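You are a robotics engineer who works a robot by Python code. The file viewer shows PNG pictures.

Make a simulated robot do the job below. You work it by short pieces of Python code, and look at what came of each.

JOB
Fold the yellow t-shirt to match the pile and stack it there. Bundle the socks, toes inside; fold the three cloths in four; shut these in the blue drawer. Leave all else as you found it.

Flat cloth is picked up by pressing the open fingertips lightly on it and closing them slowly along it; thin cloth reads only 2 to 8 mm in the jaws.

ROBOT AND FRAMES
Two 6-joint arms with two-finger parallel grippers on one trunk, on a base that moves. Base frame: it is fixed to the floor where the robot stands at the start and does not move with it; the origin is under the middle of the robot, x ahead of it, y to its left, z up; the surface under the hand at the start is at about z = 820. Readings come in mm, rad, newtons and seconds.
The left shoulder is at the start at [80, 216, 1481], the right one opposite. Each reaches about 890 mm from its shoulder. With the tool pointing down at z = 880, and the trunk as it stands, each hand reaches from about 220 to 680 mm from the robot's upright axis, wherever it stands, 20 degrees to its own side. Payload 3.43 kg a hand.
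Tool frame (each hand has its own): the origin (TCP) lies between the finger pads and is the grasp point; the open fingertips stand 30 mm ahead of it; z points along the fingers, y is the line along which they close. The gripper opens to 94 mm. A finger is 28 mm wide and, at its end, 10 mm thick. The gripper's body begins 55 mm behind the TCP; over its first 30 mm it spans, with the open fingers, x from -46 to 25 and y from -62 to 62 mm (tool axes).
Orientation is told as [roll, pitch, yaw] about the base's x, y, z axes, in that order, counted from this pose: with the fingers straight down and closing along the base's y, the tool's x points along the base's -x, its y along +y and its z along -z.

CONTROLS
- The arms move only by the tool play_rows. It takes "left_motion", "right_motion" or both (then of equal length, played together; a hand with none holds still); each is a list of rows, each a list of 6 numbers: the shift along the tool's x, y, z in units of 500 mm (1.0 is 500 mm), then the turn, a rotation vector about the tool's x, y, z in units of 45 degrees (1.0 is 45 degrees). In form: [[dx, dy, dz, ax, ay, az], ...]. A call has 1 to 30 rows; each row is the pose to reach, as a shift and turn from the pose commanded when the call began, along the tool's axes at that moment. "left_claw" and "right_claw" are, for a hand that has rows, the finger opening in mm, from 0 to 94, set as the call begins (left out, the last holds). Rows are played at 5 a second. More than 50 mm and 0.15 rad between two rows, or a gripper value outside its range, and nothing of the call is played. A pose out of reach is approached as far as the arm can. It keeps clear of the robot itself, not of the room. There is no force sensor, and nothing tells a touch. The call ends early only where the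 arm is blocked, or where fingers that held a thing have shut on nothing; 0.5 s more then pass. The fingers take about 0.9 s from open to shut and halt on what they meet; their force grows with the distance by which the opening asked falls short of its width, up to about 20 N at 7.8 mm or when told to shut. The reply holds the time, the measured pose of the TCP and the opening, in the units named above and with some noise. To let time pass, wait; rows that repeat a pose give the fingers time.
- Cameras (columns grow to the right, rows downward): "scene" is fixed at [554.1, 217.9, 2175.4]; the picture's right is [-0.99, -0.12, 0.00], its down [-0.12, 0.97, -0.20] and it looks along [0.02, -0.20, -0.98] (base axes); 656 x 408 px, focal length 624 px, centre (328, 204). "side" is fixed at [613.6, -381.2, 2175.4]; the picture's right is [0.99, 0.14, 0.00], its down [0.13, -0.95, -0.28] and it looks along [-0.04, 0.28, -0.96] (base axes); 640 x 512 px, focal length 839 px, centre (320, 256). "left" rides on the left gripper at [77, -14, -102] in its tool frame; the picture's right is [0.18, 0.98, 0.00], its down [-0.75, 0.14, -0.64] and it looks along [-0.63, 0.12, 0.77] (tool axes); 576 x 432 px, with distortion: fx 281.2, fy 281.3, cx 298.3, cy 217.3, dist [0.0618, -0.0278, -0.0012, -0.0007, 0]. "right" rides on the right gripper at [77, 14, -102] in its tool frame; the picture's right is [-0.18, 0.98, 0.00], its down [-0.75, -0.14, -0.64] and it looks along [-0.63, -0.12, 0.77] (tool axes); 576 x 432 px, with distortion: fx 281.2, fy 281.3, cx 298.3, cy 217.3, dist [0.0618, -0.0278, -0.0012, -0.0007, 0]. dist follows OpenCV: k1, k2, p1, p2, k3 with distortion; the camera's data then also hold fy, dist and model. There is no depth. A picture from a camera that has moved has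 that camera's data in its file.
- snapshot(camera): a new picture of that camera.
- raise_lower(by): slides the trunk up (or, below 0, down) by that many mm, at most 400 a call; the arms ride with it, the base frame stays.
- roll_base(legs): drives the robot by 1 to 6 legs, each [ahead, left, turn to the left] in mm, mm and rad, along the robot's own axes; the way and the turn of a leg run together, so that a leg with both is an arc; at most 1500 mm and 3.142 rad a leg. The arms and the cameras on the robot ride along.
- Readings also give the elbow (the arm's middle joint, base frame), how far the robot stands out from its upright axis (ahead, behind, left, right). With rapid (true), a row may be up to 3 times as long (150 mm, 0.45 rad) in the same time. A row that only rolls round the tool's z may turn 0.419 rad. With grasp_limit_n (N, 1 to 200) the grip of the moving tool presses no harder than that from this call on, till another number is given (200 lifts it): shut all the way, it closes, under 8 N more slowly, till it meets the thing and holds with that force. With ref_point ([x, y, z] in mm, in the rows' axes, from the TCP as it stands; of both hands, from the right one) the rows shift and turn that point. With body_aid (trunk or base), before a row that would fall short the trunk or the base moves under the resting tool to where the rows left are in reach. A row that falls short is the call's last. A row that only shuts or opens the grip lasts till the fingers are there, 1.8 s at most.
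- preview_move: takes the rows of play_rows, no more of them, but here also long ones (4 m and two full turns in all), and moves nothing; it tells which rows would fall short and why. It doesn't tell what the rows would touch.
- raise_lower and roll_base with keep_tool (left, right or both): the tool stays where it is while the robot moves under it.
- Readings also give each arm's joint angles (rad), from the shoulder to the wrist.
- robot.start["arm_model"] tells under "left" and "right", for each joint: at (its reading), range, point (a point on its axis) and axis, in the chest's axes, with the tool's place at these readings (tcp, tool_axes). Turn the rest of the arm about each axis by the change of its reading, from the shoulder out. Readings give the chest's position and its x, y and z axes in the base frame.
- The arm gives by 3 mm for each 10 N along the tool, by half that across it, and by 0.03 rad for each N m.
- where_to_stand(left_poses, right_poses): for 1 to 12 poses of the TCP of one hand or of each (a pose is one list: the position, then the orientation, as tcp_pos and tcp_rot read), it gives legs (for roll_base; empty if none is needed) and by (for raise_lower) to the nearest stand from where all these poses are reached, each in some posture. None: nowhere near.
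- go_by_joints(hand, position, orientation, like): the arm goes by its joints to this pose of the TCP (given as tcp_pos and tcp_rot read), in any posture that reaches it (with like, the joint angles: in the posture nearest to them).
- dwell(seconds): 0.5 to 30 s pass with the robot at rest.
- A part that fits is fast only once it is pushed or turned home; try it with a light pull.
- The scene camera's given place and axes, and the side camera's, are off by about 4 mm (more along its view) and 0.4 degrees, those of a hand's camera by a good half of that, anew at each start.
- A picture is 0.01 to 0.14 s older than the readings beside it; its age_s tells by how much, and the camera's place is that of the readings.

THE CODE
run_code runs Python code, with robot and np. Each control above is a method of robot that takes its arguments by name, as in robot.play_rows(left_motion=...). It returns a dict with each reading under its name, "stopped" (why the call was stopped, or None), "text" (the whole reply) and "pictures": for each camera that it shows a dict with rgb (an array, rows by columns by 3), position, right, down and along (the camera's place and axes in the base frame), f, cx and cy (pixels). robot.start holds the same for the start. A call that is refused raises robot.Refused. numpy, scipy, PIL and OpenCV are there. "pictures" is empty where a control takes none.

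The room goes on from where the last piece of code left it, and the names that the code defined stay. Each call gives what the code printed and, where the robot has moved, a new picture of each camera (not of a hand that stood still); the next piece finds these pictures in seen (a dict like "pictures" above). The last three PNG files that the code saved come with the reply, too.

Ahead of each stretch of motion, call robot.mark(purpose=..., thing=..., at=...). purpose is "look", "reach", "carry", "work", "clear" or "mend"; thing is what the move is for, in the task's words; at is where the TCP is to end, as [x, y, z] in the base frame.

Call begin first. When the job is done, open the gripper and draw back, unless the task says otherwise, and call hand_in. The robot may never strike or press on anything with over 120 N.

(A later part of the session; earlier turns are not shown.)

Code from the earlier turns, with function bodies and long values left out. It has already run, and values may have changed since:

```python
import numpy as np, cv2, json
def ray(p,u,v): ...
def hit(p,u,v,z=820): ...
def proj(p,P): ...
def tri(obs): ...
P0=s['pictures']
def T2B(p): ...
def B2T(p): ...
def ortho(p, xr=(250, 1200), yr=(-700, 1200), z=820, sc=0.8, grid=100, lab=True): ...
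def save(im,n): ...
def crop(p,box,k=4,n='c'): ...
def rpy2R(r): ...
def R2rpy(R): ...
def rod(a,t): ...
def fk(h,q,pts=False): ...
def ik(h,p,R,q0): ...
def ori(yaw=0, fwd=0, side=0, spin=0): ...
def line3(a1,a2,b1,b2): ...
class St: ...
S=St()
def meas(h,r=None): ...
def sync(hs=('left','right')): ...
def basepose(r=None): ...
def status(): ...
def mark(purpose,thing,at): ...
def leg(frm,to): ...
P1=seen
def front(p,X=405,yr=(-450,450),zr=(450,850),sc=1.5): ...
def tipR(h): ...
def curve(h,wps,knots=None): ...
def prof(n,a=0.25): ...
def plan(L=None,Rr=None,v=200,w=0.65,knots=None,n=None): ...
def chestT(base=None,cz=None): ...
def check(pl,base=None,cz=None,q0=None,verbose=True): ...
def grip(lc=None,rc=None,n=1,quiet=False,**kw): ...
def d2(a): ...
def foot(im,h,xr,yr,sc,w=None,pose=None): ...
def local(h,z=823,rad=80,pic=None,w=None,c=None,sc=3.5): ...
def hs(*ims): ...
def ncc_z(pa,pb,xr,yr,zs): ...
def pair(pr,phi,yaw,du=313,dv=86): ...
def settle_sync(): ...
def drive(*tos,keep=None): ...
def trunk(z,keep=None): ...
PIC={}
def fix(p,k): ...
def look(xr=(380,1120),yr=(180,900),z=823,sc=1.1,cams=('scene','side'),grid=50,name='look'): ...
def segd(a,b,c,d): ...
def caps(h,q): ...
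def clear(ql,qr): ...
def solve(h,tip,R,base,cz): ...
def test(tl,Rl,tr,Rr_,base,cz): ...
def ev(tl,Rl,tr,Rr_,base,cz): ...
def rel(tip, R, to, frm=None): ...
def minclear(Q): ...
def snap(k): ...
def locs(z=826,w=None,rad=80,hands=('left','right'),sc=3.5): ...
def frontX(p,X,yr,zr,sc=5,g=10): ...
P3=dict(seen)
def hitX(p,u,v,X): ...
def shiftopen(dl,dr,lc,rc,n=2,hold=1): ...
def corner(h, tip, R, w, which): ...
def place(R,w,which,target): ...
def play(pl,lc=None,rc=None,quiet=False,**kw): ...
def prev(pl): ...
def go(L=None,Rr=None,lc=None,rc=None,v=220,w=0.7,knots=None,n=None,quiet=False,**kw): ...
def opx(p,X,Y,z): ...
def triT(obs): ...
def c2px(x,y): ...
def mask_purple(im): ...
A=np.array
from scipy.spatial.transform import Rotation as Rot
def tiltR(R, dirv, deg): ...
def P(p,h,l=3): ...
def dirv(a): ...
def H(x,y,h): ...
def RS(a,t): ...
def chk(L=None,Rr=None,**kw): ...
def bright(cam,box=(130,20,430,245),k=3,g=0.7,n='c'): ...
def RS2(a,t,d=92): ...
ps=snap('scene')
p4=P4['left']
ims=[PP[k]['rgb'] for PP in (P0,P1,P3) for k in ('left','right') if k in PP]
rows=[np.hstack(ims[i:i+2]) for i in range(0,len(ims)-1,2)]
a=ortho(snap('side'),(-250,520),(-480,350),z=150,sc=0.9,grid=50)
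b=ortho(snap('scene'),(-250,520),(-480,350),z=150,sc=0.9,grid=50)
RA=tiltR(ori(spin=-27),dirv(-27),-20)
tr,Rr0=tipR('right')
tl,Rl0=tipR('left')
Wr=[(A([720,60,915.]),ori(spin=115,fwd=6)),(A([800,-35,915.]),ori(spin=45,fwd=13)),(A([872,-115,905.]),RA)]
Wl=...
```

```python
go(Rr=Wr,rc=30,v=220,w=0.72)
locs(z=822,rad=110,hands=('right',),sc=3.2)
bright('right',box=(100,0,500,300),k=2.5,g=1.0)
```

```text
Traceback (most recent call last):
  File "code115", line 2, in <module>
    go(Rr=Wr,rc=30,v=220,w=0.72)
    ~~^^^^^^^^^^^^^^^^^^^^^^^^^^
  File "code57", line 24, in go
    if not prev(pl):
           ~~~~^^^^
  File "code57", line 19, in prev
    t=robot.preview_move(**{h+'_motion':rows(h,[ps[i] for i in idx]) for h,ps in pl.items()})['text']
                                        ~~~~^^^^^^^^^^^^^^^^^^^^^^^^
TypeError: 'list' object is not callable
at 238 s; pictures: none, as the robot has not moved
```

```python
import dis, types, builtins
g=globals()
used={}
def scan(co,fn):
    for i in dis.get_instructions(co):
        if i.opname=='LOAD_GLOBAL' and not hasattr(builtins,i.argval): used.setdefault(i.argval,set()).add(fn)
    for c in co.co_consts:
        if isinstance(c,types.CodeType): scan(c,fn)
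for k,f in list(g.items()):
    if isinstance(f,types.FunctionType) and f.__code__.co_filename.startswith('code'): scan(f.__code__,k)
for k,v in sorted(used.items()):
    if not isinstance(g.get(k),(types.FunctionType,types.ModuleType)): print(k,type(g.get(k)).__name__,sorted(v)[:8])
print(S.cmd['right'], tipR('right'))
dis.dis(play)
```

```text
NST               2 (0)
               LOAD_FAST_LOAD_FAST     87 (N, step)
               CALL                     3
               GET_ITER
       L1:     EXTENDED_ARG             1
               FOR_ITER               357 (to L9)
               STORE_FAST               8 (i)

  7            LOAD_GLOBAL             17 (dict + NULL)
               LOAD_FAST                4 (kw)
               CALL                     1
               STORE_FAST               9 (a)

  8            LOAD_FAST                0 (pl)
               LOAD_ATTR               19 (items + NULL|self)
               CALL                     0
               GET_ITER
       L2:     FOR_ITER                26 (to L3)
               UNPACK_SEQUENCE          2
               STORE_FAST_STORE_FAST  171 (h, ps)
               LOAD_GLOBAL             21 (rows + NULL)
               LOAD_FAST_LOAD_FAST    171 (h, ps)
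               LOAD_FAST_LOAD_FAST    136 (i, i)
               LOAD_FAST                7 (step)
               BINARY_OP                0 (+)
               BINARY_SLICE
               CALL                     2
               LOAD_FAST_LOAD_FAST    154 (a, h)
               LOAD_CONST               3 ('_motion')
               BINARY_OP                0 (+)
               STORE_SUBSCR
               JUMP_BACKWARD           28 (to L2)
       L3:     END_FOR
               POP_TOP

  9            LOAD_FAST                1 (lc)
               POP_JUMP_IF_NONE        20 (to L4)
               LOAD_FAST                8 (i)
               LOAD_CONST               2 (0)
               COMPARE_OP              88 (bool(==))
               POP_JUMP_IF_FALSE       14 (to L4)
               LOAD_GLOBAL             23 (float + NULL)
               LOAD_FAST                1 (lc)
               CALL                     1
               LOAD_FAST                9 (a)
               LOAD_CONST               4 ('left_claw')
               STORE_SUBSCR

 10    L4:     LOAD_FAST                2 (rc)
               POP_JUMP_IF_NONE        20 (to L5)
               LOAD_FAST                8 (i)
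               LOAD_CONST               2 (0)
               COMPARE_OP              88 (bool(==))
               POP_JUMP_IF_FALSE       14 (to L5)
               LOAD_GLOBAL             23 (float + NULL)
               LOAD_FAST                2 (rc)
               CALL                     1
               LOAD_FAST                9 (a)
               LOAD_CONST               5 ('right_claw')
               STORE_SUBSCR

 11    L5:     LOAD_GLOBAL             24 (robot)
               LOAD_ATTR               26 (play_rows)
               PUSH_NULL
               LOAD_CONST              13 (())
               BUILD_MAP                0
               LOAD_FAST                9 (a)
               DICT_MERGE               1
               CALL_FUNCTION_EX         1
               LOAD_GLOBAL             28 (S)
               STORE_ATTR              15 (r)
               LOAD_GLOBAL             28 (S)
               LOAD_ATTR               32 (log)
               LOAD_ATTR               35 (append + NULL|self)
               LOAD_GLOBAL             28 (S)
               LOAD_ATTR               30 (r)
               LOAD_CONST               6 ('text')
               BINARY_SUBSCR
               CALL                     1
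               POP_TOP

 12            LOAD_FAST                0 (pl)
               LOAD_ATTR               19 (items + NULL|self)
               CALL                     0
               GET_ITER
       L6:     FOR_ITER                31 (to L7)
               UNPACK_SEQUENCE          2
               STORE_FAST_STORE_FAST  171 (h, ps)
               LOAD_FAST_LOAD_FAST    184 (ps, i)
               LOAD_FAST_LOAD_FAST    135 (i, step)
               BINARY_OP                0 (+)
               BINARY_SLICE
               LOAD_CONST               7 (-1)
               BINARY_SUBSCR
               LOAD_GLOBAL             28 (S)
               LOAD_ATTR               36 (cmd)
               LOAD_FAST               10 (h)
               STORE_SUBSCR
               JUMP_BACKWARD           33 (to L6)
       L7:     END_FOR
               POP_TOP

 13            LOAD_GLOBAL             28 (S)
               LOAD_ATTR               30 (r)
               LOAD_CONST               8 ('stopped')
               BINARY_SUBSCR
               TO_BOOL
               POP_JUMP_IF_TRUE        26 (to L8)
               LOAD_GLOBAL             39 (any + NULL)
               LOAD_CONST               9 (<code object <genexpr> at 0x7fb3742ab330, file "code57", line 13>)
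               MAKE_FUNCTION
               LOAD_FAST                0 (pl)
               GET_ITER
               CALL                     0
               CALL                     1
               TO_BOOL
               POP_JUMP_IF_TRUE         3 (to L8)
               EXTENDED_ARG             1
               JUMP_BACKWARD          287 (to L1)

 14    L8:     LOAD_GLOBAL             41 (print + NULL)
               LOAD_CONST              10 ('SHORT')
               LOAD_GLOBAL             28 (S)
               LOAD_ATTR               30 (r)
               LOAD_CONST               6 ('text')
               BINARY_SUBSCR
               LOAD_CONST               0 (None)
               LOAD_CONST              11 (900)
               BINARY_SLICE
               CALL                     2
               POP_TOP
               LOAD_GLOBAL             43 (status + NULL)
               CALL                     0
               POP_TOP
               LOAD_GLOBAL             45 (sync + NULL)
               LOAD_GLOBAL             47 (list + NULL)
               LOAD_FAST                0 (pl)
               CALL                     1
               CALL                     1
               POP_TOP
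               LOAD_GLOBAL             49 (Exception + NULL)
               LOAD_CONST              12 ('move ended short')
               CALL                     1
               RAISE_VARARGS            1

  6    L9:     END_FOR
               POP_TOP

 15            LOAD_FAST                3 (quiet)
               TO_BOOL
               POP_JUMP_IF_TRUE        10 (to L10)
               LOAD_GLOBAL             43 (status + NULL)
               CALL                     0
               POP_TOP

 16   L10:     LOAD_GLOBAL             28 (S)
               LOAD_ATTR               30 (r)
               RETURN_VALUE

Disassembly of <code object <genexpr> at 0x7fb3742ab330, file "code57", line 13>:
  13           RETURN_GENERATOR
               POP_TOP
       L1:     RESUME                   0
               LOAD_FAST                0 (.0)
               GET_ITER
       L2:     FOR_ITER                74 (to L3)
               STORE_FAST               1 (h)
               LOAD_GLOBAL              0 (np)
               LOAD_ATTR                2 (linalg)
               LOAD_ATTR                5 (norm + NULL|self)
               LOAD_GLOBAL              7 (meas + NULL)
               LOAD_FAST                1 (h)
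               CALL                     1
               LOAD_CONST               0 (0)
               BINARY_SUBSCR
               LOAD_GLOBAL              8 (S)
               LOAD_ATTR               10 (cmd)
               LOAD_FAST                1 (h)
               BINARY_SUBSCR
               LOAD_CONST               0 (0)
               BINARY_SUBSCR
               BINARY_OP               10 (-)
               CALL                     1
               LOAD_CONST               1 (9)
               COMPARE_OP             132 (>)
               YIELD_VALUE              0
               RESUME                   5
               POP_TOP
               JUMP_BACKWARD           76 (to L2)
       L3:     END_FOR
               POP_TOP
               RETURN_CONST             2 (None)

  --   L4:     CALL_INTRINSIC_1         3 (INTRINSIC_STOPITERATION_ERROR)
               RERAISE                  1
ExceptionTable:
  L1 to L4 -> L4 [0] lasti
at 238 s; pictures: none, as the robot has not moved
```

```python
for k,v in sorted(used.items()):
    if not isinstance(g.get(k),(types.FunctionType,types.ModuleType)): print(k,type(g.get(k)).__name__,sorted(v)[:8])
print(S.cmd['right']); print(tipR('right')); print(meas('right')); print(S.r['right_tcp_pos'],S.r['right_tcp_rot'])
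```

```text
A builtin_function_or_method ['H', 'P', 'dirv']
AM dict ['fk', 'ik']
BIAS dict ['fix', 'look', 'snap']
IDX list ['ik']
PIC dict ['look', 'snap']
PchipInterpolator type ['curve']
R0 ndarray ['R2rpy', 'ori', 'rpy2R']
RT ndarray ['B2T', 'T2B', 'front', 'frontX', 'meas', 'ortho', 'settle_sync']
Rot type ['R2rpy', 'chestT', 'curve', 'ik', 'ori', 'plan', 'rel', 'rpy2R']
S St ['basepose', 'check', 'chestT', 'drive', 'foot', 'grip', 'local', 'meas']
Slerp type ['curve']
T0 ndarray ['P']
TH float64 ['basepose']
robot Robot ['drive', 'look', 'mark', 'play', 'prev', 'snap', 'trunk']
rows list ['play', 'prev']
sc dict ['line3']
sd dict ['line3']
seen dict ['local']
u1 ndarray ['P']
used dict ['scan']
v1 ndarray ['P']
(array([642.95, 147.52, 929.75]), array([[ 1.  ,  0.09,  0.  ],
       [ 0.09, -1.  , -0.  ],
       [ 0.  ,  0.  , -1.  ]]))
(array([643.04, 147.49, 899.75]), array([[ 1.  ,  0.09,  0.  ],
       [ 0.09, -1.  , -0.  ],
       [ 0.  ,  0.  , -1.  ]]))
(array([643.7 , 148.18, 929.3 ]), array([[ 1.  ,  0.09,  0.  ],
       [ 0.09, -1.  , -0.  ],
       [ 0.  ,  0.  , -1.  ]]))
[656.5, -72.9, 929.3] [0.002, 0.002, 2.892]
at 238 s; pictures: none, as the robot has not moved
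```

```python
def rows(h,ps):
    p0,R0_=S.cmd[h]
    return [[float(x) for x in list(R0_.T@(np.asarray(p_)-p0)/500.)+list(Rot.from_matrix(R0_.T@R_).as_rotvec()/np.radians(45))] for p_,R_ in ps]
print(rows('right',[(S.cmd['right'][0]+A([0,0,10.]),S.cmd['right'][1])]))
go(Rr=Wr,rc=30,v=220,w=0.72)
locs(z=822,rad=110,hands=('right',),sc=3.2)
bright('right',box=(100,0,500,300),k=2.5,g=1.0)
```

```text
[[5.740412688775602e-05, 2.7307559022987407e-05, -0.019999910576386, -6.796961734604014e-17, 3.398480867302007e-17, 8.349283419501379e-17]]
right hand would fall short: row 24, 25, 26, 27, 28, 29, 30 (row 24: joint 6 at its end (1 is at the shoulder); short by 7.0 mm and 3.054 rad; another posture of the arm reaches the last pose; with body_aid the robot looks for a place from which the rows are in reach)
right n 31 maxerr 0.0 bad [] 
   qmin [-0.81  0.38  0.    1.23 -0.23 -1.79 -2.39] qmax [-0.27  0.49  0.    1.49 -0.   -1.47  0.73] maxstep 0.13
Traceback (most recent call last):
  File "code118", line 6, in <module>
    go(Rr=Wr,rc=30,v=220,w=0.72)
    ~~^^^^^^^^^^^^^^^^^^^^^^^^^^
  File "code57", line 25, in go
    check(pl); raise Exception('not reachable')
               ^^^^^^^^^^^^^^^^^^^^^^^^^^^^^^^^
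Exception: not reachable
at 238 s; pictures: scene, side
```

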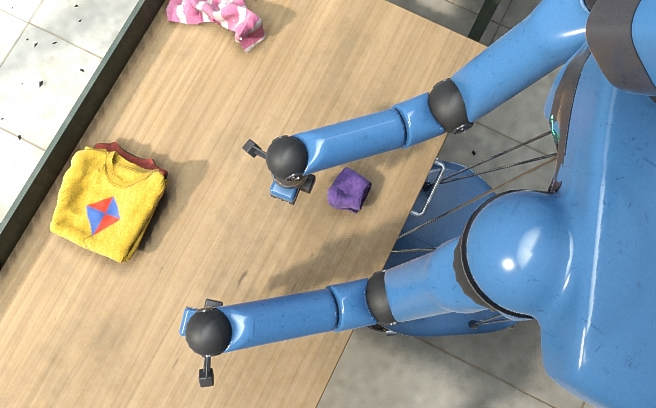

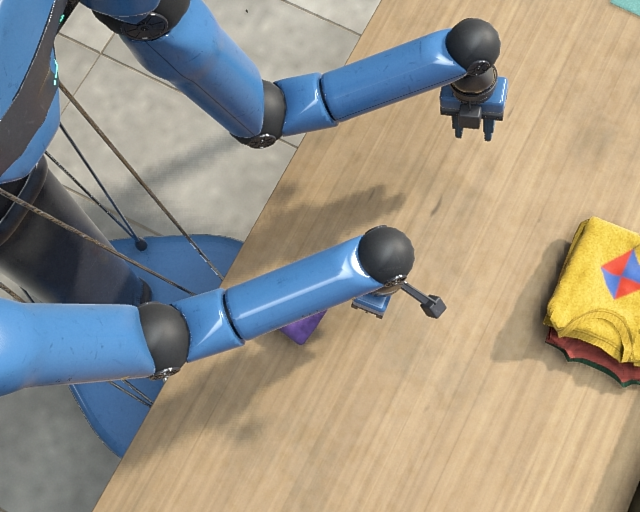

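```python
def rows(h,ps):
    p0,R0_=S.cmd[h]; out_=[]; last=np.zeros(3)
    for p_,R_ in ps:
        rv=Rot.from_matrix(R0_.T@R_).as_rotvec(); an=np.linalg.norm(rv)
        if an>1e-6:
            alt=rv*(1-2*np.pi/an)
            if np.linalg.norm(alt-last)<np.linalg.norm(rv-last): rv=alt
        last=rv
        out_.append([float(x) for x in list(R0_.T@(np.asarray(p_)-p0)/500.)+list(rv/np.radians(45))])
    return out_
go(Rr=Wr,rc=30,v=230,w=0.74,n=30)
locs(z=822,rad=110,hands=('right',),sc=3.2)
bright('right',box=(100,0,500,300),k=2.5,g=1.0)
```

```text
t 244.6 stopped None base [215.2  -2.1   0. ] chest z 1414.5
  left tip [667.85 463.25 924.36] err [ 0.12 -0.2  -0.09] roterr [-0.04  0.05 -0.  ] w 35.6 q [ 0.66  0.18  0.    1.79  0.14 -1.81 -1.93]
  right tip [ 871.72 -115.15  905.55] err [-0.38 -0.1   0.51] roterr [-0.1  -0.2   0.01] w 29.6 q [-0.27  0.48  0.    1.25 -0.24 -1.47  0.73]
Traceback (most recent call last):
  File "code119", line 14, in <module>
    bright('right',box=(100,0,500,300),k=2.5,g=1.0)
    ~~~~~~^^^^^^^^^^^^^^^^^^^^^^^^^^^^^^^^^^^^^^^^^
  File "code101", line 11, in bright
    p=snap(cam); q=dict(p); q['rgb']=np.clip((p['rgb']/255)**g*255,0,255).astype(np.uint8); crop(q,box,k,n)
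                                                                                            ~~~~^^^^^^^^^^^
  File "code4", line 3, in crop
    im=Image.fromarray(p['rgb']).crop(box); im=im.resize((im.width*k,im.height*k),Image.LANCZOS); im.save(n+'.png')
                                               ~~~~~~~~~^^^^^^^^^^^^^^^^^^^^^^^^^^^^^^^^^^^^^^^^
TypeError: 'float' object cannot be interpreted as an integer
at 245 s; pictures: scene, right, side, loc.png
```

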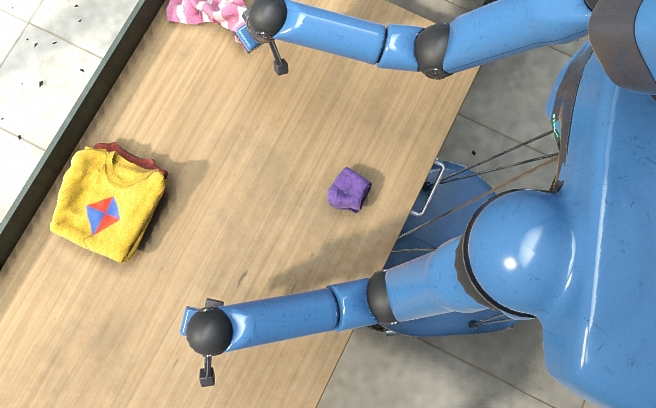

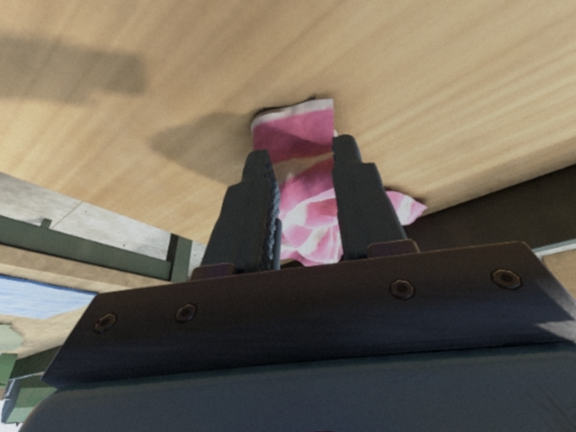

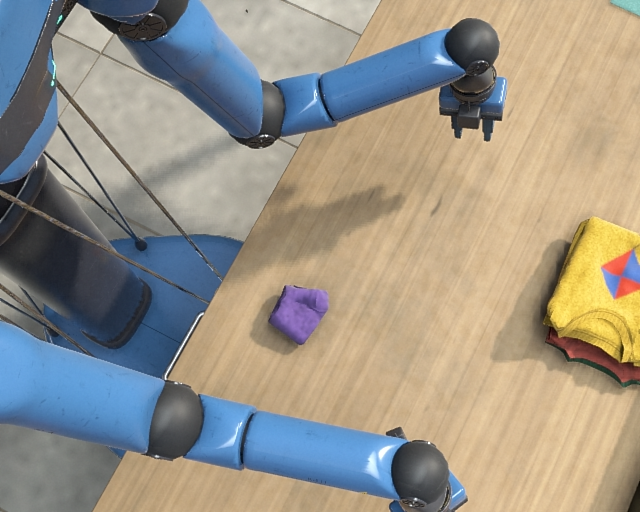

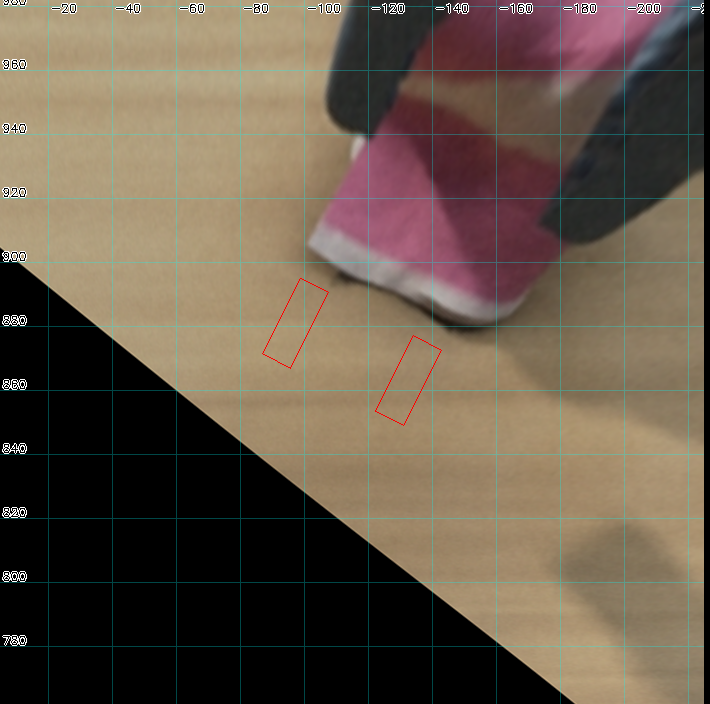

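```python
pA=snap('right')
bright('right',box=(220,70,440,280),k=5,g=0.7)
crop(p4,(395,215,485,290),10,'d')
crop(ps,(215,5,285,60),14,'e')
```

```text
at 245 s; pictures: c.png, d.png, e.png
```

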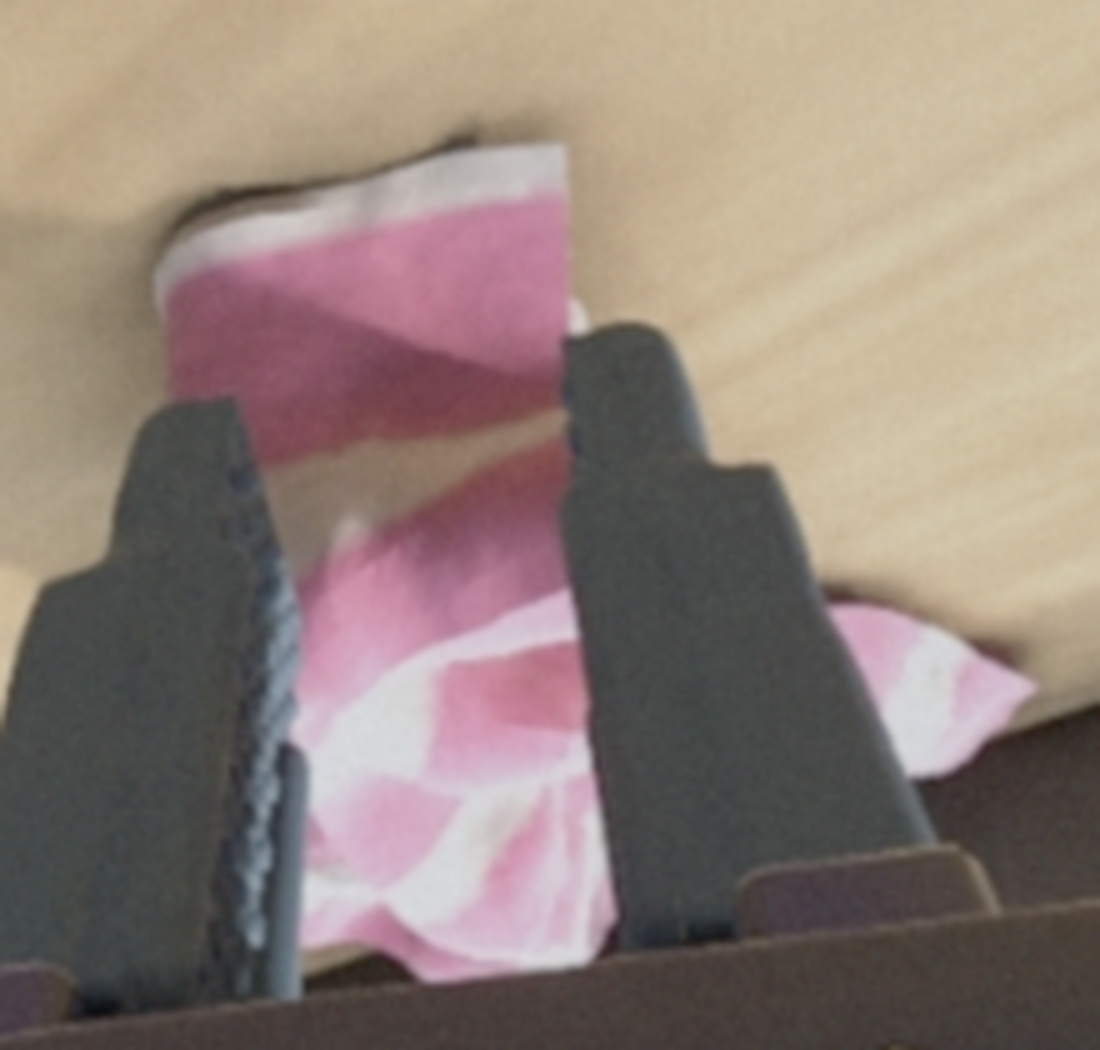

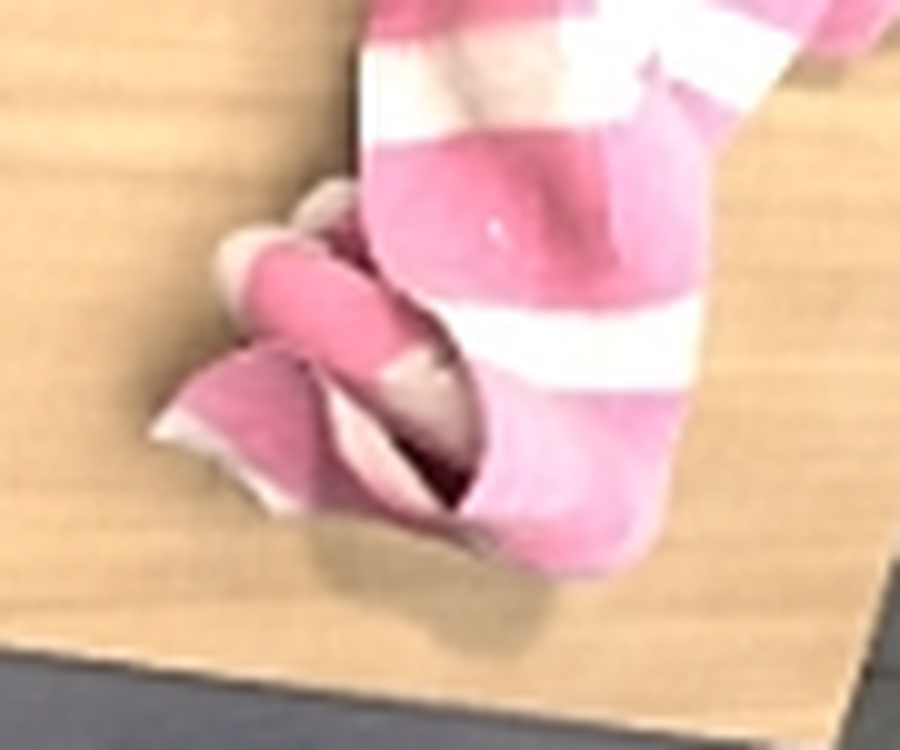

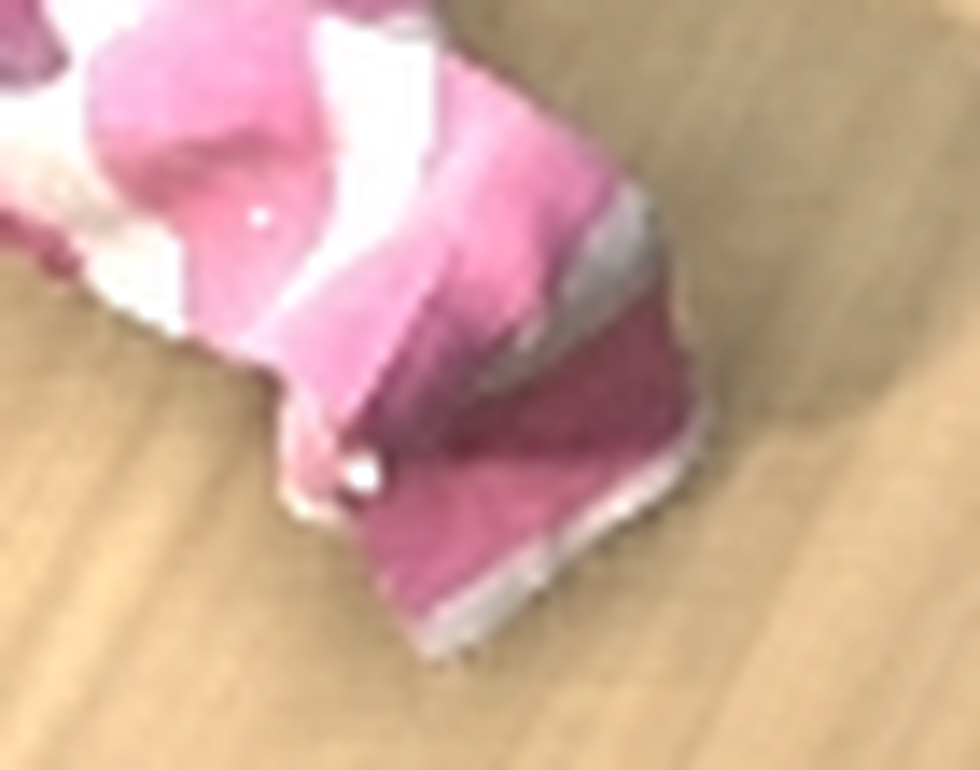

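```python
print(triT([(ps,245.9,51.8),(pA,333.2,99),(p4,410,258.2)]))
print('edge kink',triT([(ps,215+545/14,5+580/14),(pA,220+465/5,70+148/5)]))
print('edge turn',triT([(ps,265,37.1),(pA,254,118)]))
print('B',triT([(ps,140+190/7,147/7),(pA,220+1035/5,70+686/5),(p4,432,153)]))
print('dot',triT([(ps,215+260/14,5+216/14),(p4,395+49.5,215+23)]))
print('edge top',triT([(ps,215+345/14,5+430/14),(p4,395+48,215+40)]))
print('white2 on edge',triT([(ps,215+362/14,5+472/14),(p4,395+32,215+37.5)]))
print('white3 on edge',triT([(ps,215+250/14,5+345/14),(p4,395+42,215+29.5)]))
print('loop',triT([(ps,215+290/14,5+500/14),(p4,395+21.5,215+26.5),(pA,220+578/5,70+315/5)]))
```

```text
(array([ 900.61, -103.05,  831.83]), array([4.3, 5.1, 5.8]))
edge kink (array([ 877.86, -108.81,  853.19]), array([7., 7.]))
edge turn (array([ 876.26, -155.85,  828.33]), array([2.4, 2.4]))
B (array([1104.65,  -91.18,  830.65]), array([5.8, 2.7, 6.2]))
dot (array([ 953.63, -154.13,  856.15]), array([4.1, 4.1]))
edge top (array([ 922.25, -123.93,  877.67]), array([11.8, 11.8]))
white2 on edge (array([ 920.22, -124.86,  849.19]), array([4.9, 4.9]))
white3 on edge (array([ 941.83, -130.88,  861.77]), array([3.9, 3.9]))
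loop (array([ 935.35, -119.17,  825.02]), array([2.8, 3.6, 4. ]))
at 245 s; pictures: none, as the robot has not moved
```

```python
RA=tiltR(ori(spin=-27),dirv(-27),-16)
CA=A([905.5,-127,823.6])
mark('reach','pink cloth (near corner)',CA+A([0,0,30]))
go(Rr=[(CA+A([-10,5,32]),RA)],rc=28,v=90)
pA2=snap('right')
bright('right',box=(180,30,440,250),k=4,g=0.7)
```

```text
t 245.9 stopped None base [215.2  -2.1   0. ] chest z 1414.5
  left tip [668.07 463.22 924.26] err [ 0.34 -0.22 -0.19] roterr [-0.04  0.05 -0.  ] w 35.6 q [ 0.66  0.18  0.    1.79  0.14 -1.81 -1.93]
  right tip [ 895.35 -121.95  855.89] err [-0.21  0.18  0.26] roterr [-0.24 -0.12 -0.04] w 29.6 q [-0.23  0.62  0.    0.89 -0.19 -1.29  0.73]
at 246 s; pictures: scene, right, side, c.png
```

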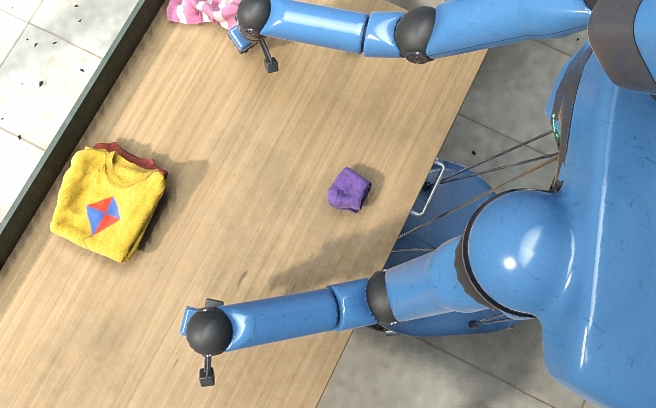

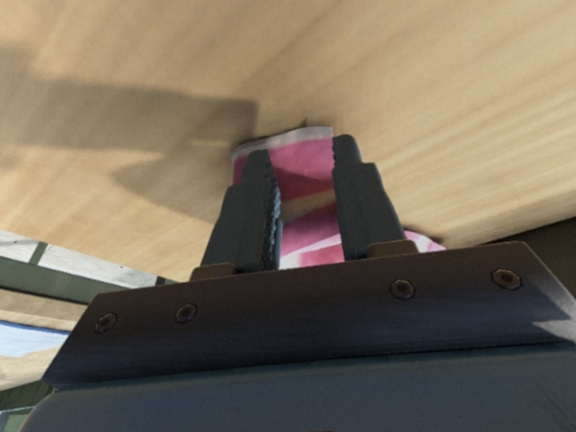

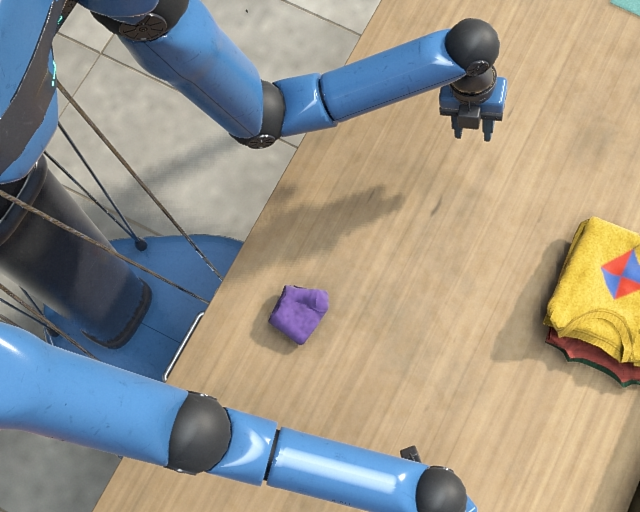

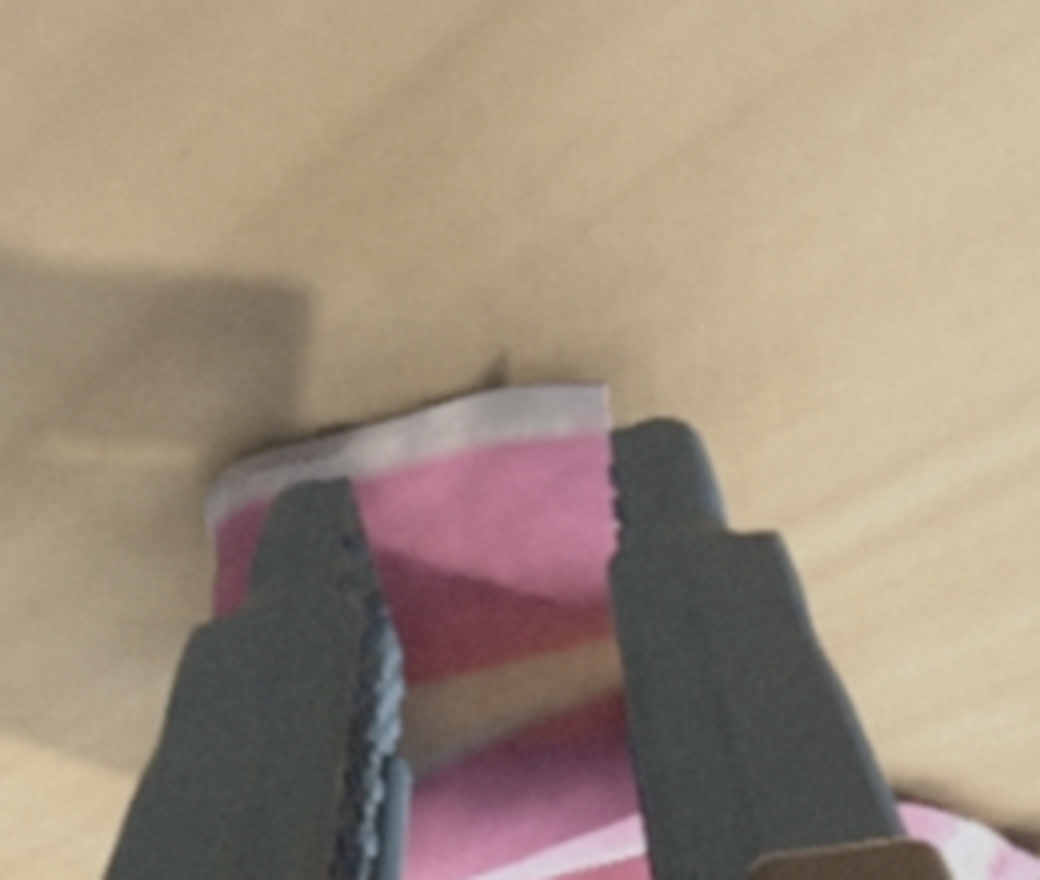

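```python
print(triT([(pA,333.2,99),(pA2,331.75,126.25)]))
print(triT([(pA,333.2,99),(pA2,331.75,126.25),(ps,245.9,51.8)]))
print('shadow',hit(pA2,180+503/4,30+352/4,820.4),hit(pA,220+472/5,70+122/5,820.4))
print('stripe/edge',triT([(pA,220+566/5,70+190/5),(pA2,180+610/4,30+430/4)]))
for z in (822,830,838): print(z,hit(pA2,331.75,126.25,z),hit(pA,333.2,99,z),hit(ps,245.9,51.8,z))
locs(z=826,rad=70,hands=('right',),sc=5)
```

```text
(array([870.48, -86.3 , 870.86]), array([0., 0.]))
(array([891.75, -96.6 , 843.14]), array([2.1, 1.3, 3.4]))
shadow [ 806.4  -400.41  820.4 ] [ 808.79 -399.68  820.4 ]
stripe/edge (array([882.18, -91.96, 862.29]), array([0., 0.]))
822 [ 822.24 -396.11  822.  ] [ 822.36 -394.67  822.  ] [ 813.53 -399.07  822.  ]
830 [ 817.46 -391.7   830.  ] [ 817.55 -390.49  830.  ] [ 811.94 -395.46  830.  ]
838 [ 812.68 -387.29  838.  ] [ 812.75 -386.31  838.  ] [ 810.35 -391.85  838.  ]
at 246 s; pictures: loc.png
```

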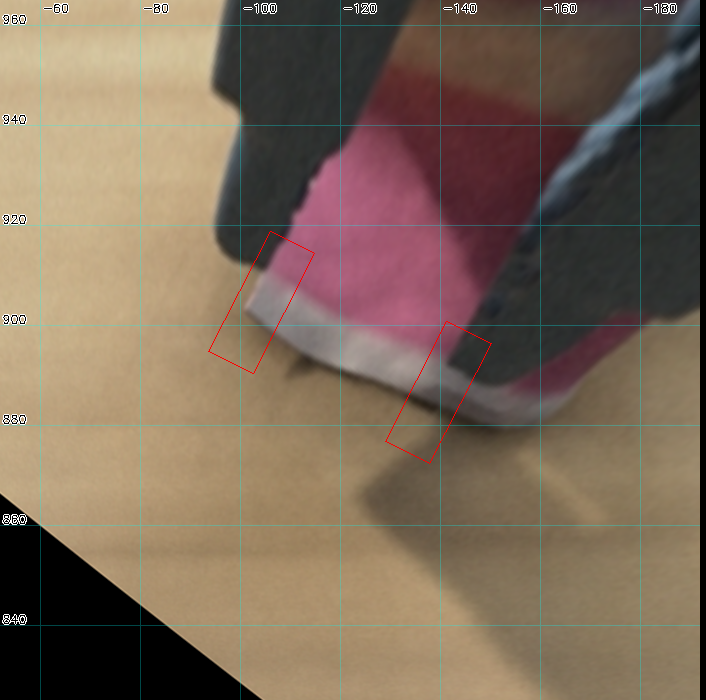

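```python
CA=A([909.5,-126.5,823.8])
go(Rr=[(CA+A([-2,1,16]),RA),(CA,RA)],v=60)
bright('right',box=(180,30,440,250),k=4,g=0.7)
```

```text
t 247.3 stopped None base [215.2  -2.1   0. ] chest z 1414.6
  left tip [667.75 463.22 924.36] err [ 0.02 -0.23 -0.09] roterr [-0.04  0.05 -0.  ] w 35.6 q [ 0.66  0.18  0.    1.79  0.14 -1.81 -1.93]
  right tip [ 909.59 -126.18  825.1 ] err [-0.01  0.44  1.26] roterr [-0.22 -0.19 -0.03] w 26.8 q [-0.22  0.74  0.    0.56 -0.2  -1.09  0.76]
at 247 s; pictures: scene, right, side, c.png
```

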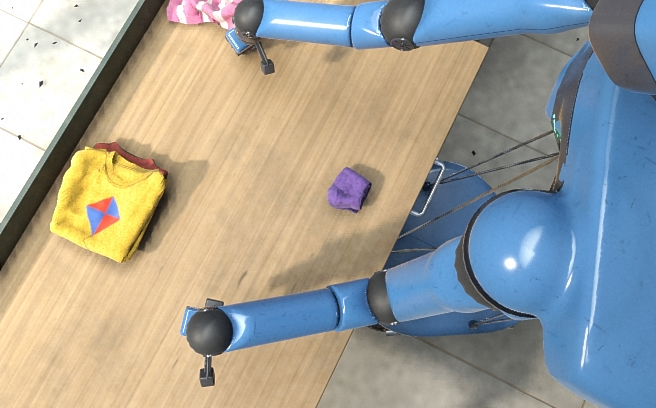

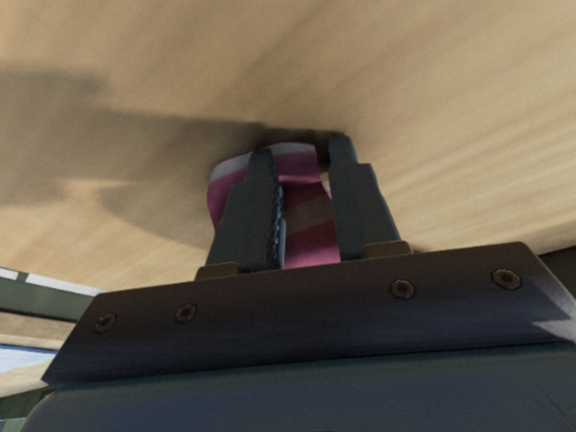

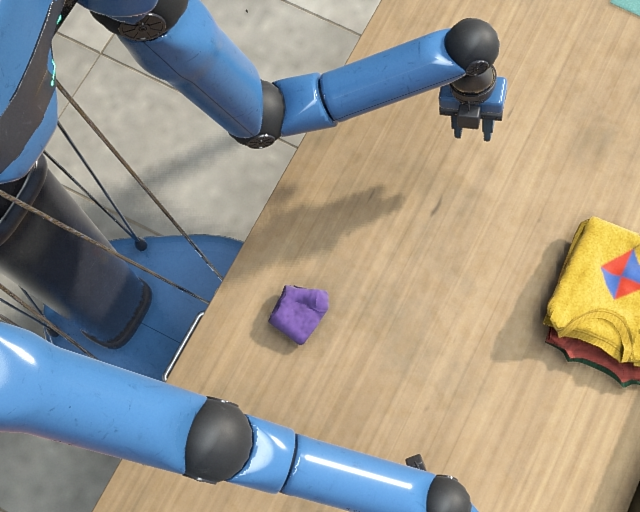

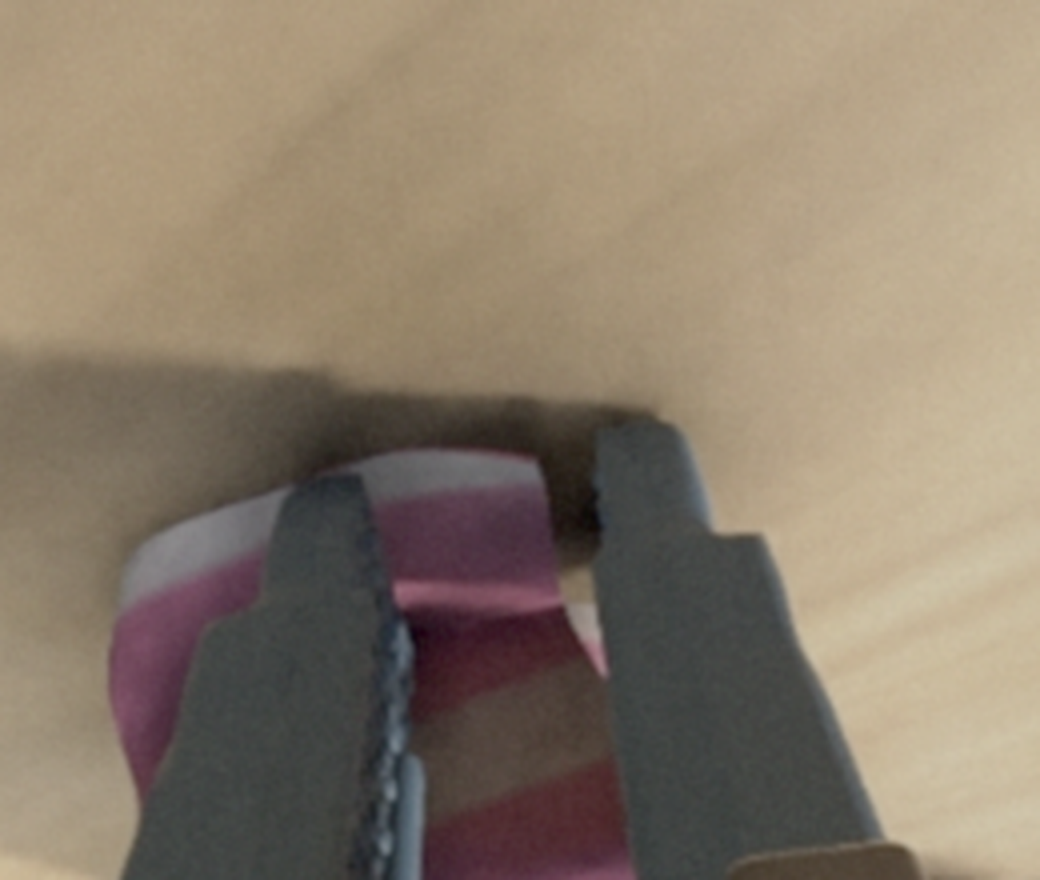

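```python
grip(None,0,grasp_limit_n=7)
bright('right',box=(180,30,440,250),k=4,g=0.6)
```

```text
t 250.1 stopped None base [215.2  -2.1   0. ] chest z 1414.5
  left tip [667.27 463.47 924.46] err [-0.49  0.02  0.01] roterr [-0.03 -0.01  0.  ] w 35.6 q [ 0.66  0.18  0.    1.79  0.14 -1.81 -1.93]
  right tip [ 909.39 -125.92  827.46] err [-0.07  0.63  3.66] roterr [-0.09  0.06 -0.03] w 7.6 q [-0.21  0.74  0.    0.57 -0.2  -1.1   0.76]
at 250 s; pictures: scene, right, side, c.png
```

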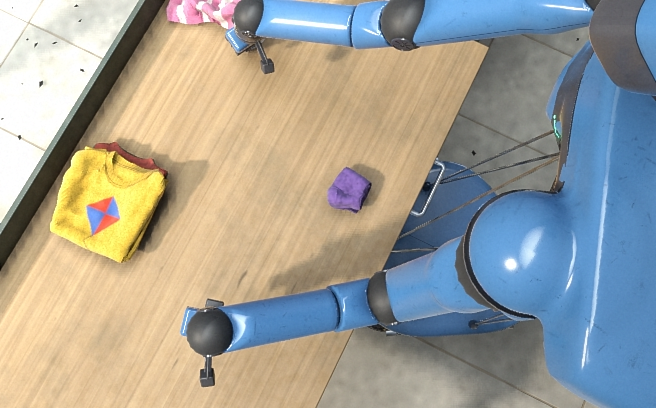

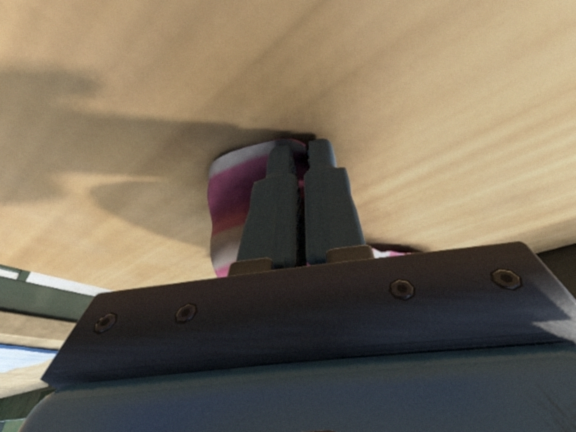

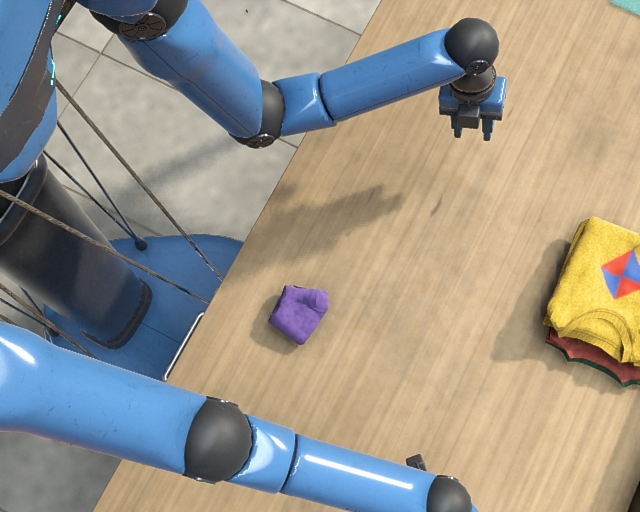

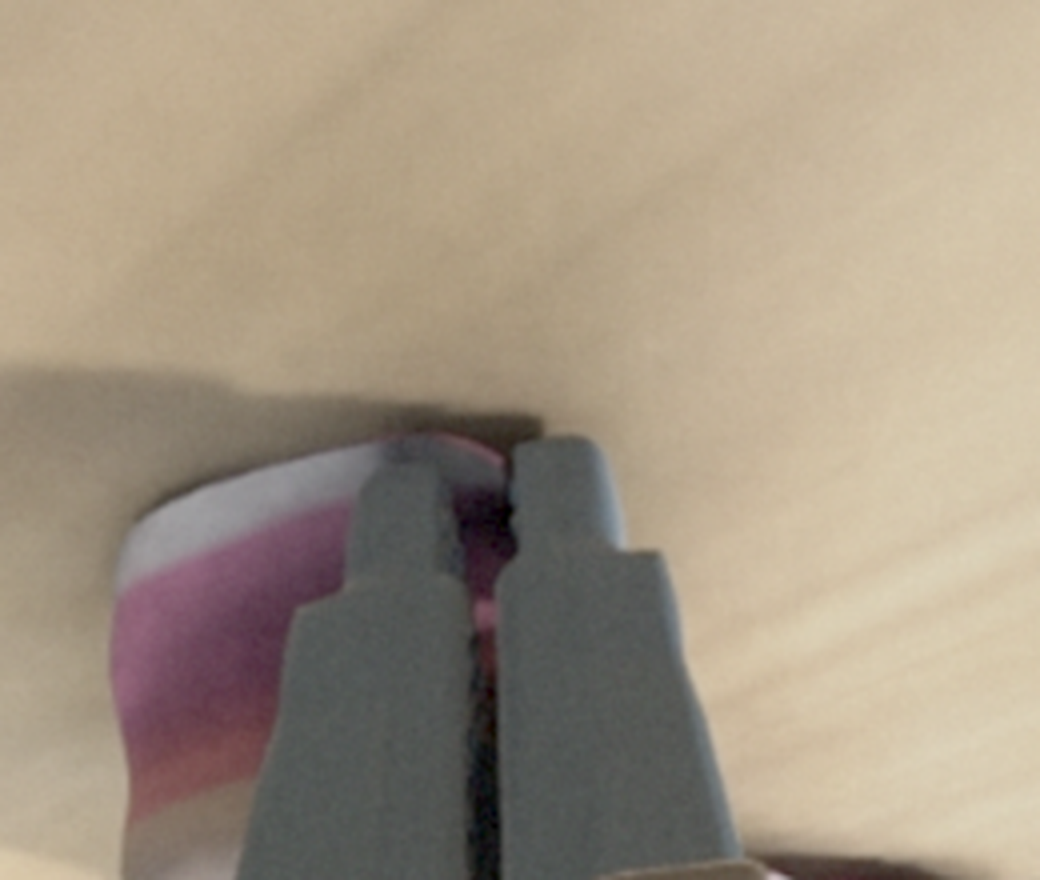

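```python
mark('carry','pink cloth',(800,-140,960))
go(Rr=[(CA+A([-8,0,35]),RA),(A([810,-135,935.]),tiltR(ori(spin=-15),dirv(-15),-16))],rc=0,v=130,grasp_limit_n=200)
bright('right',box=(100,0,500,300),k=2,g=0.7)
look((650,1180),(-400,50),z=826,sc=1.4,cams=('scene',),grid=50,name='a')
```

```text
t 252.2 stopped None base [215.2  -2.1   0. ] chest z 1414.5
  left tip [667.75 463.22 924.46] err [ 0.02 -0.23  0.01] roterr [-0.04  0.05 -0.  ] w 35.6 q [ 0.66  0.18  0.    1.79  0.14 -1.81 -1.93]
  right tip [ 809.74 -134.52  935.3 ] err [-0.4   0.46  0.26] roterr [ 0.04 -0.29  0.01] w 1.6 q [-0.22  0.32  0.    1.61 -0.13 -1.68  0.45]
at 252 s; pictures: scene, right, side, c.png, a.png
```

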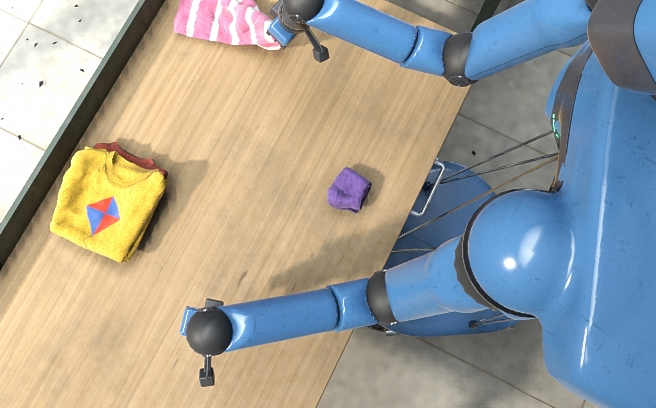

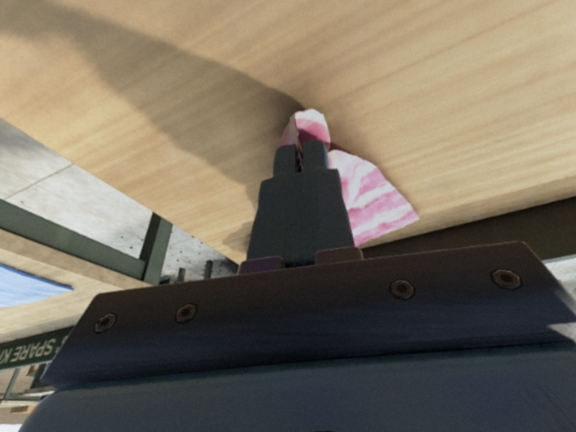

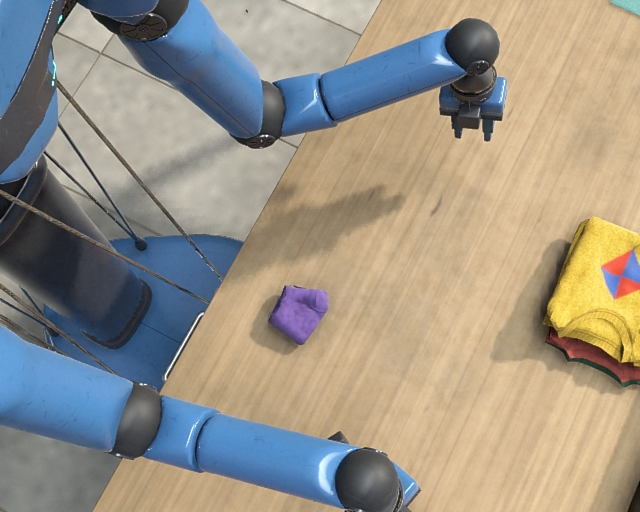

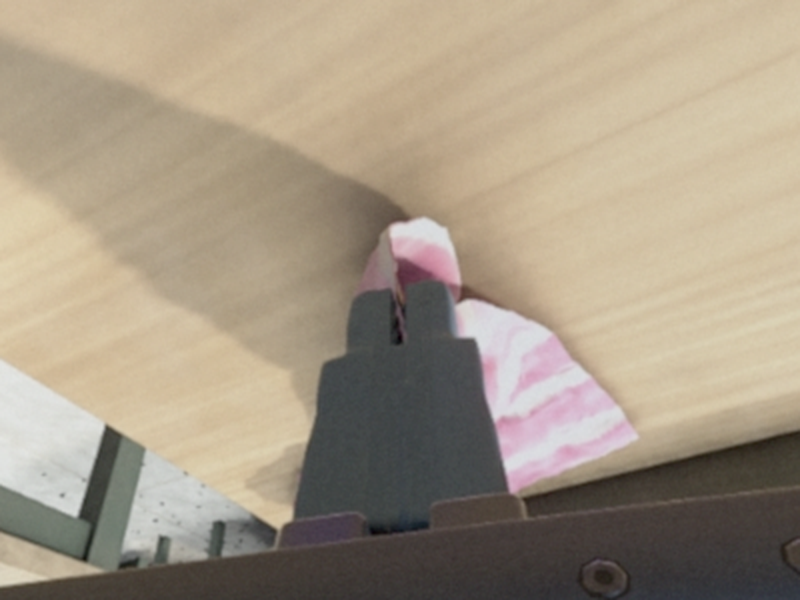

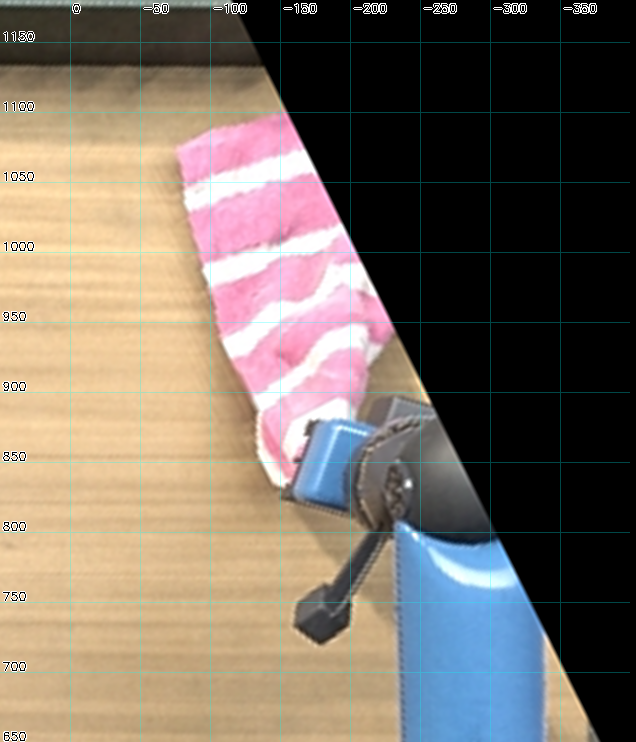

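```python
Wr=[(A([690,-150,940.]),tiltR(ori(spin=0),dirv(0),-16)),(A([565,-170,940.]),tiltR(ori(spin=10),dirv(0),-18))]
Wl=[(A([730,260,925.]),ori(fwd=12,spin=-118)),(A([790,40,925.]),ori(fwd=14,spin=-160))]
if chk(Wl,Wr,v=170):
    mark('carry','pink cloth',(565,-170,970))
    go(Wl,Wr,lc=28,v=190)
    look((480,1000),(-400,120),z=824,sc=1.3,grid=50,name='a')
```

```text
left n 16 maxerr 0.0 bad [] 
   qmin [-0.38  0.12  0.    1.55 -0.09 -1.8  -2.43] qmax [ 0.64  0.35  0.    1.87  0.13 -1.67 -1.94] maxstep 0.09
right n 16 maxerr 0.0 bad [] 
   qmin [-0.24 -0.38  0.    1.62 -0.13 -1.78  0.04] qmax [-0.2   0.32  0.    2.38 -0.06 -1.69  0.44] maxstep 0.07
True (15, (np.float64(162.11184414493508), 'fore', 'body'))
t 255.7 stopped None base [215.2  -2.1   0. ] chest z 1414.5
  left tip [790.    39.55 925.48] err [ 0.04 -0.35  0.49] roterr [-0.15  0.09 -0.16] w 28.0 q [-0.38  0.34  0.    1.56 -0.09 -1.67 -2.44]
  right tip [ 565.02 -169.86  940.43] err [0.14 0.18 0.47] roterr [-0.02  0.24 -0.19] w 1.6 q [-0.24 -0.39  0.    2.39 -0.07 -1.7   0.05]
at 256 s; pictures: scene, right, left, side, a.png
```

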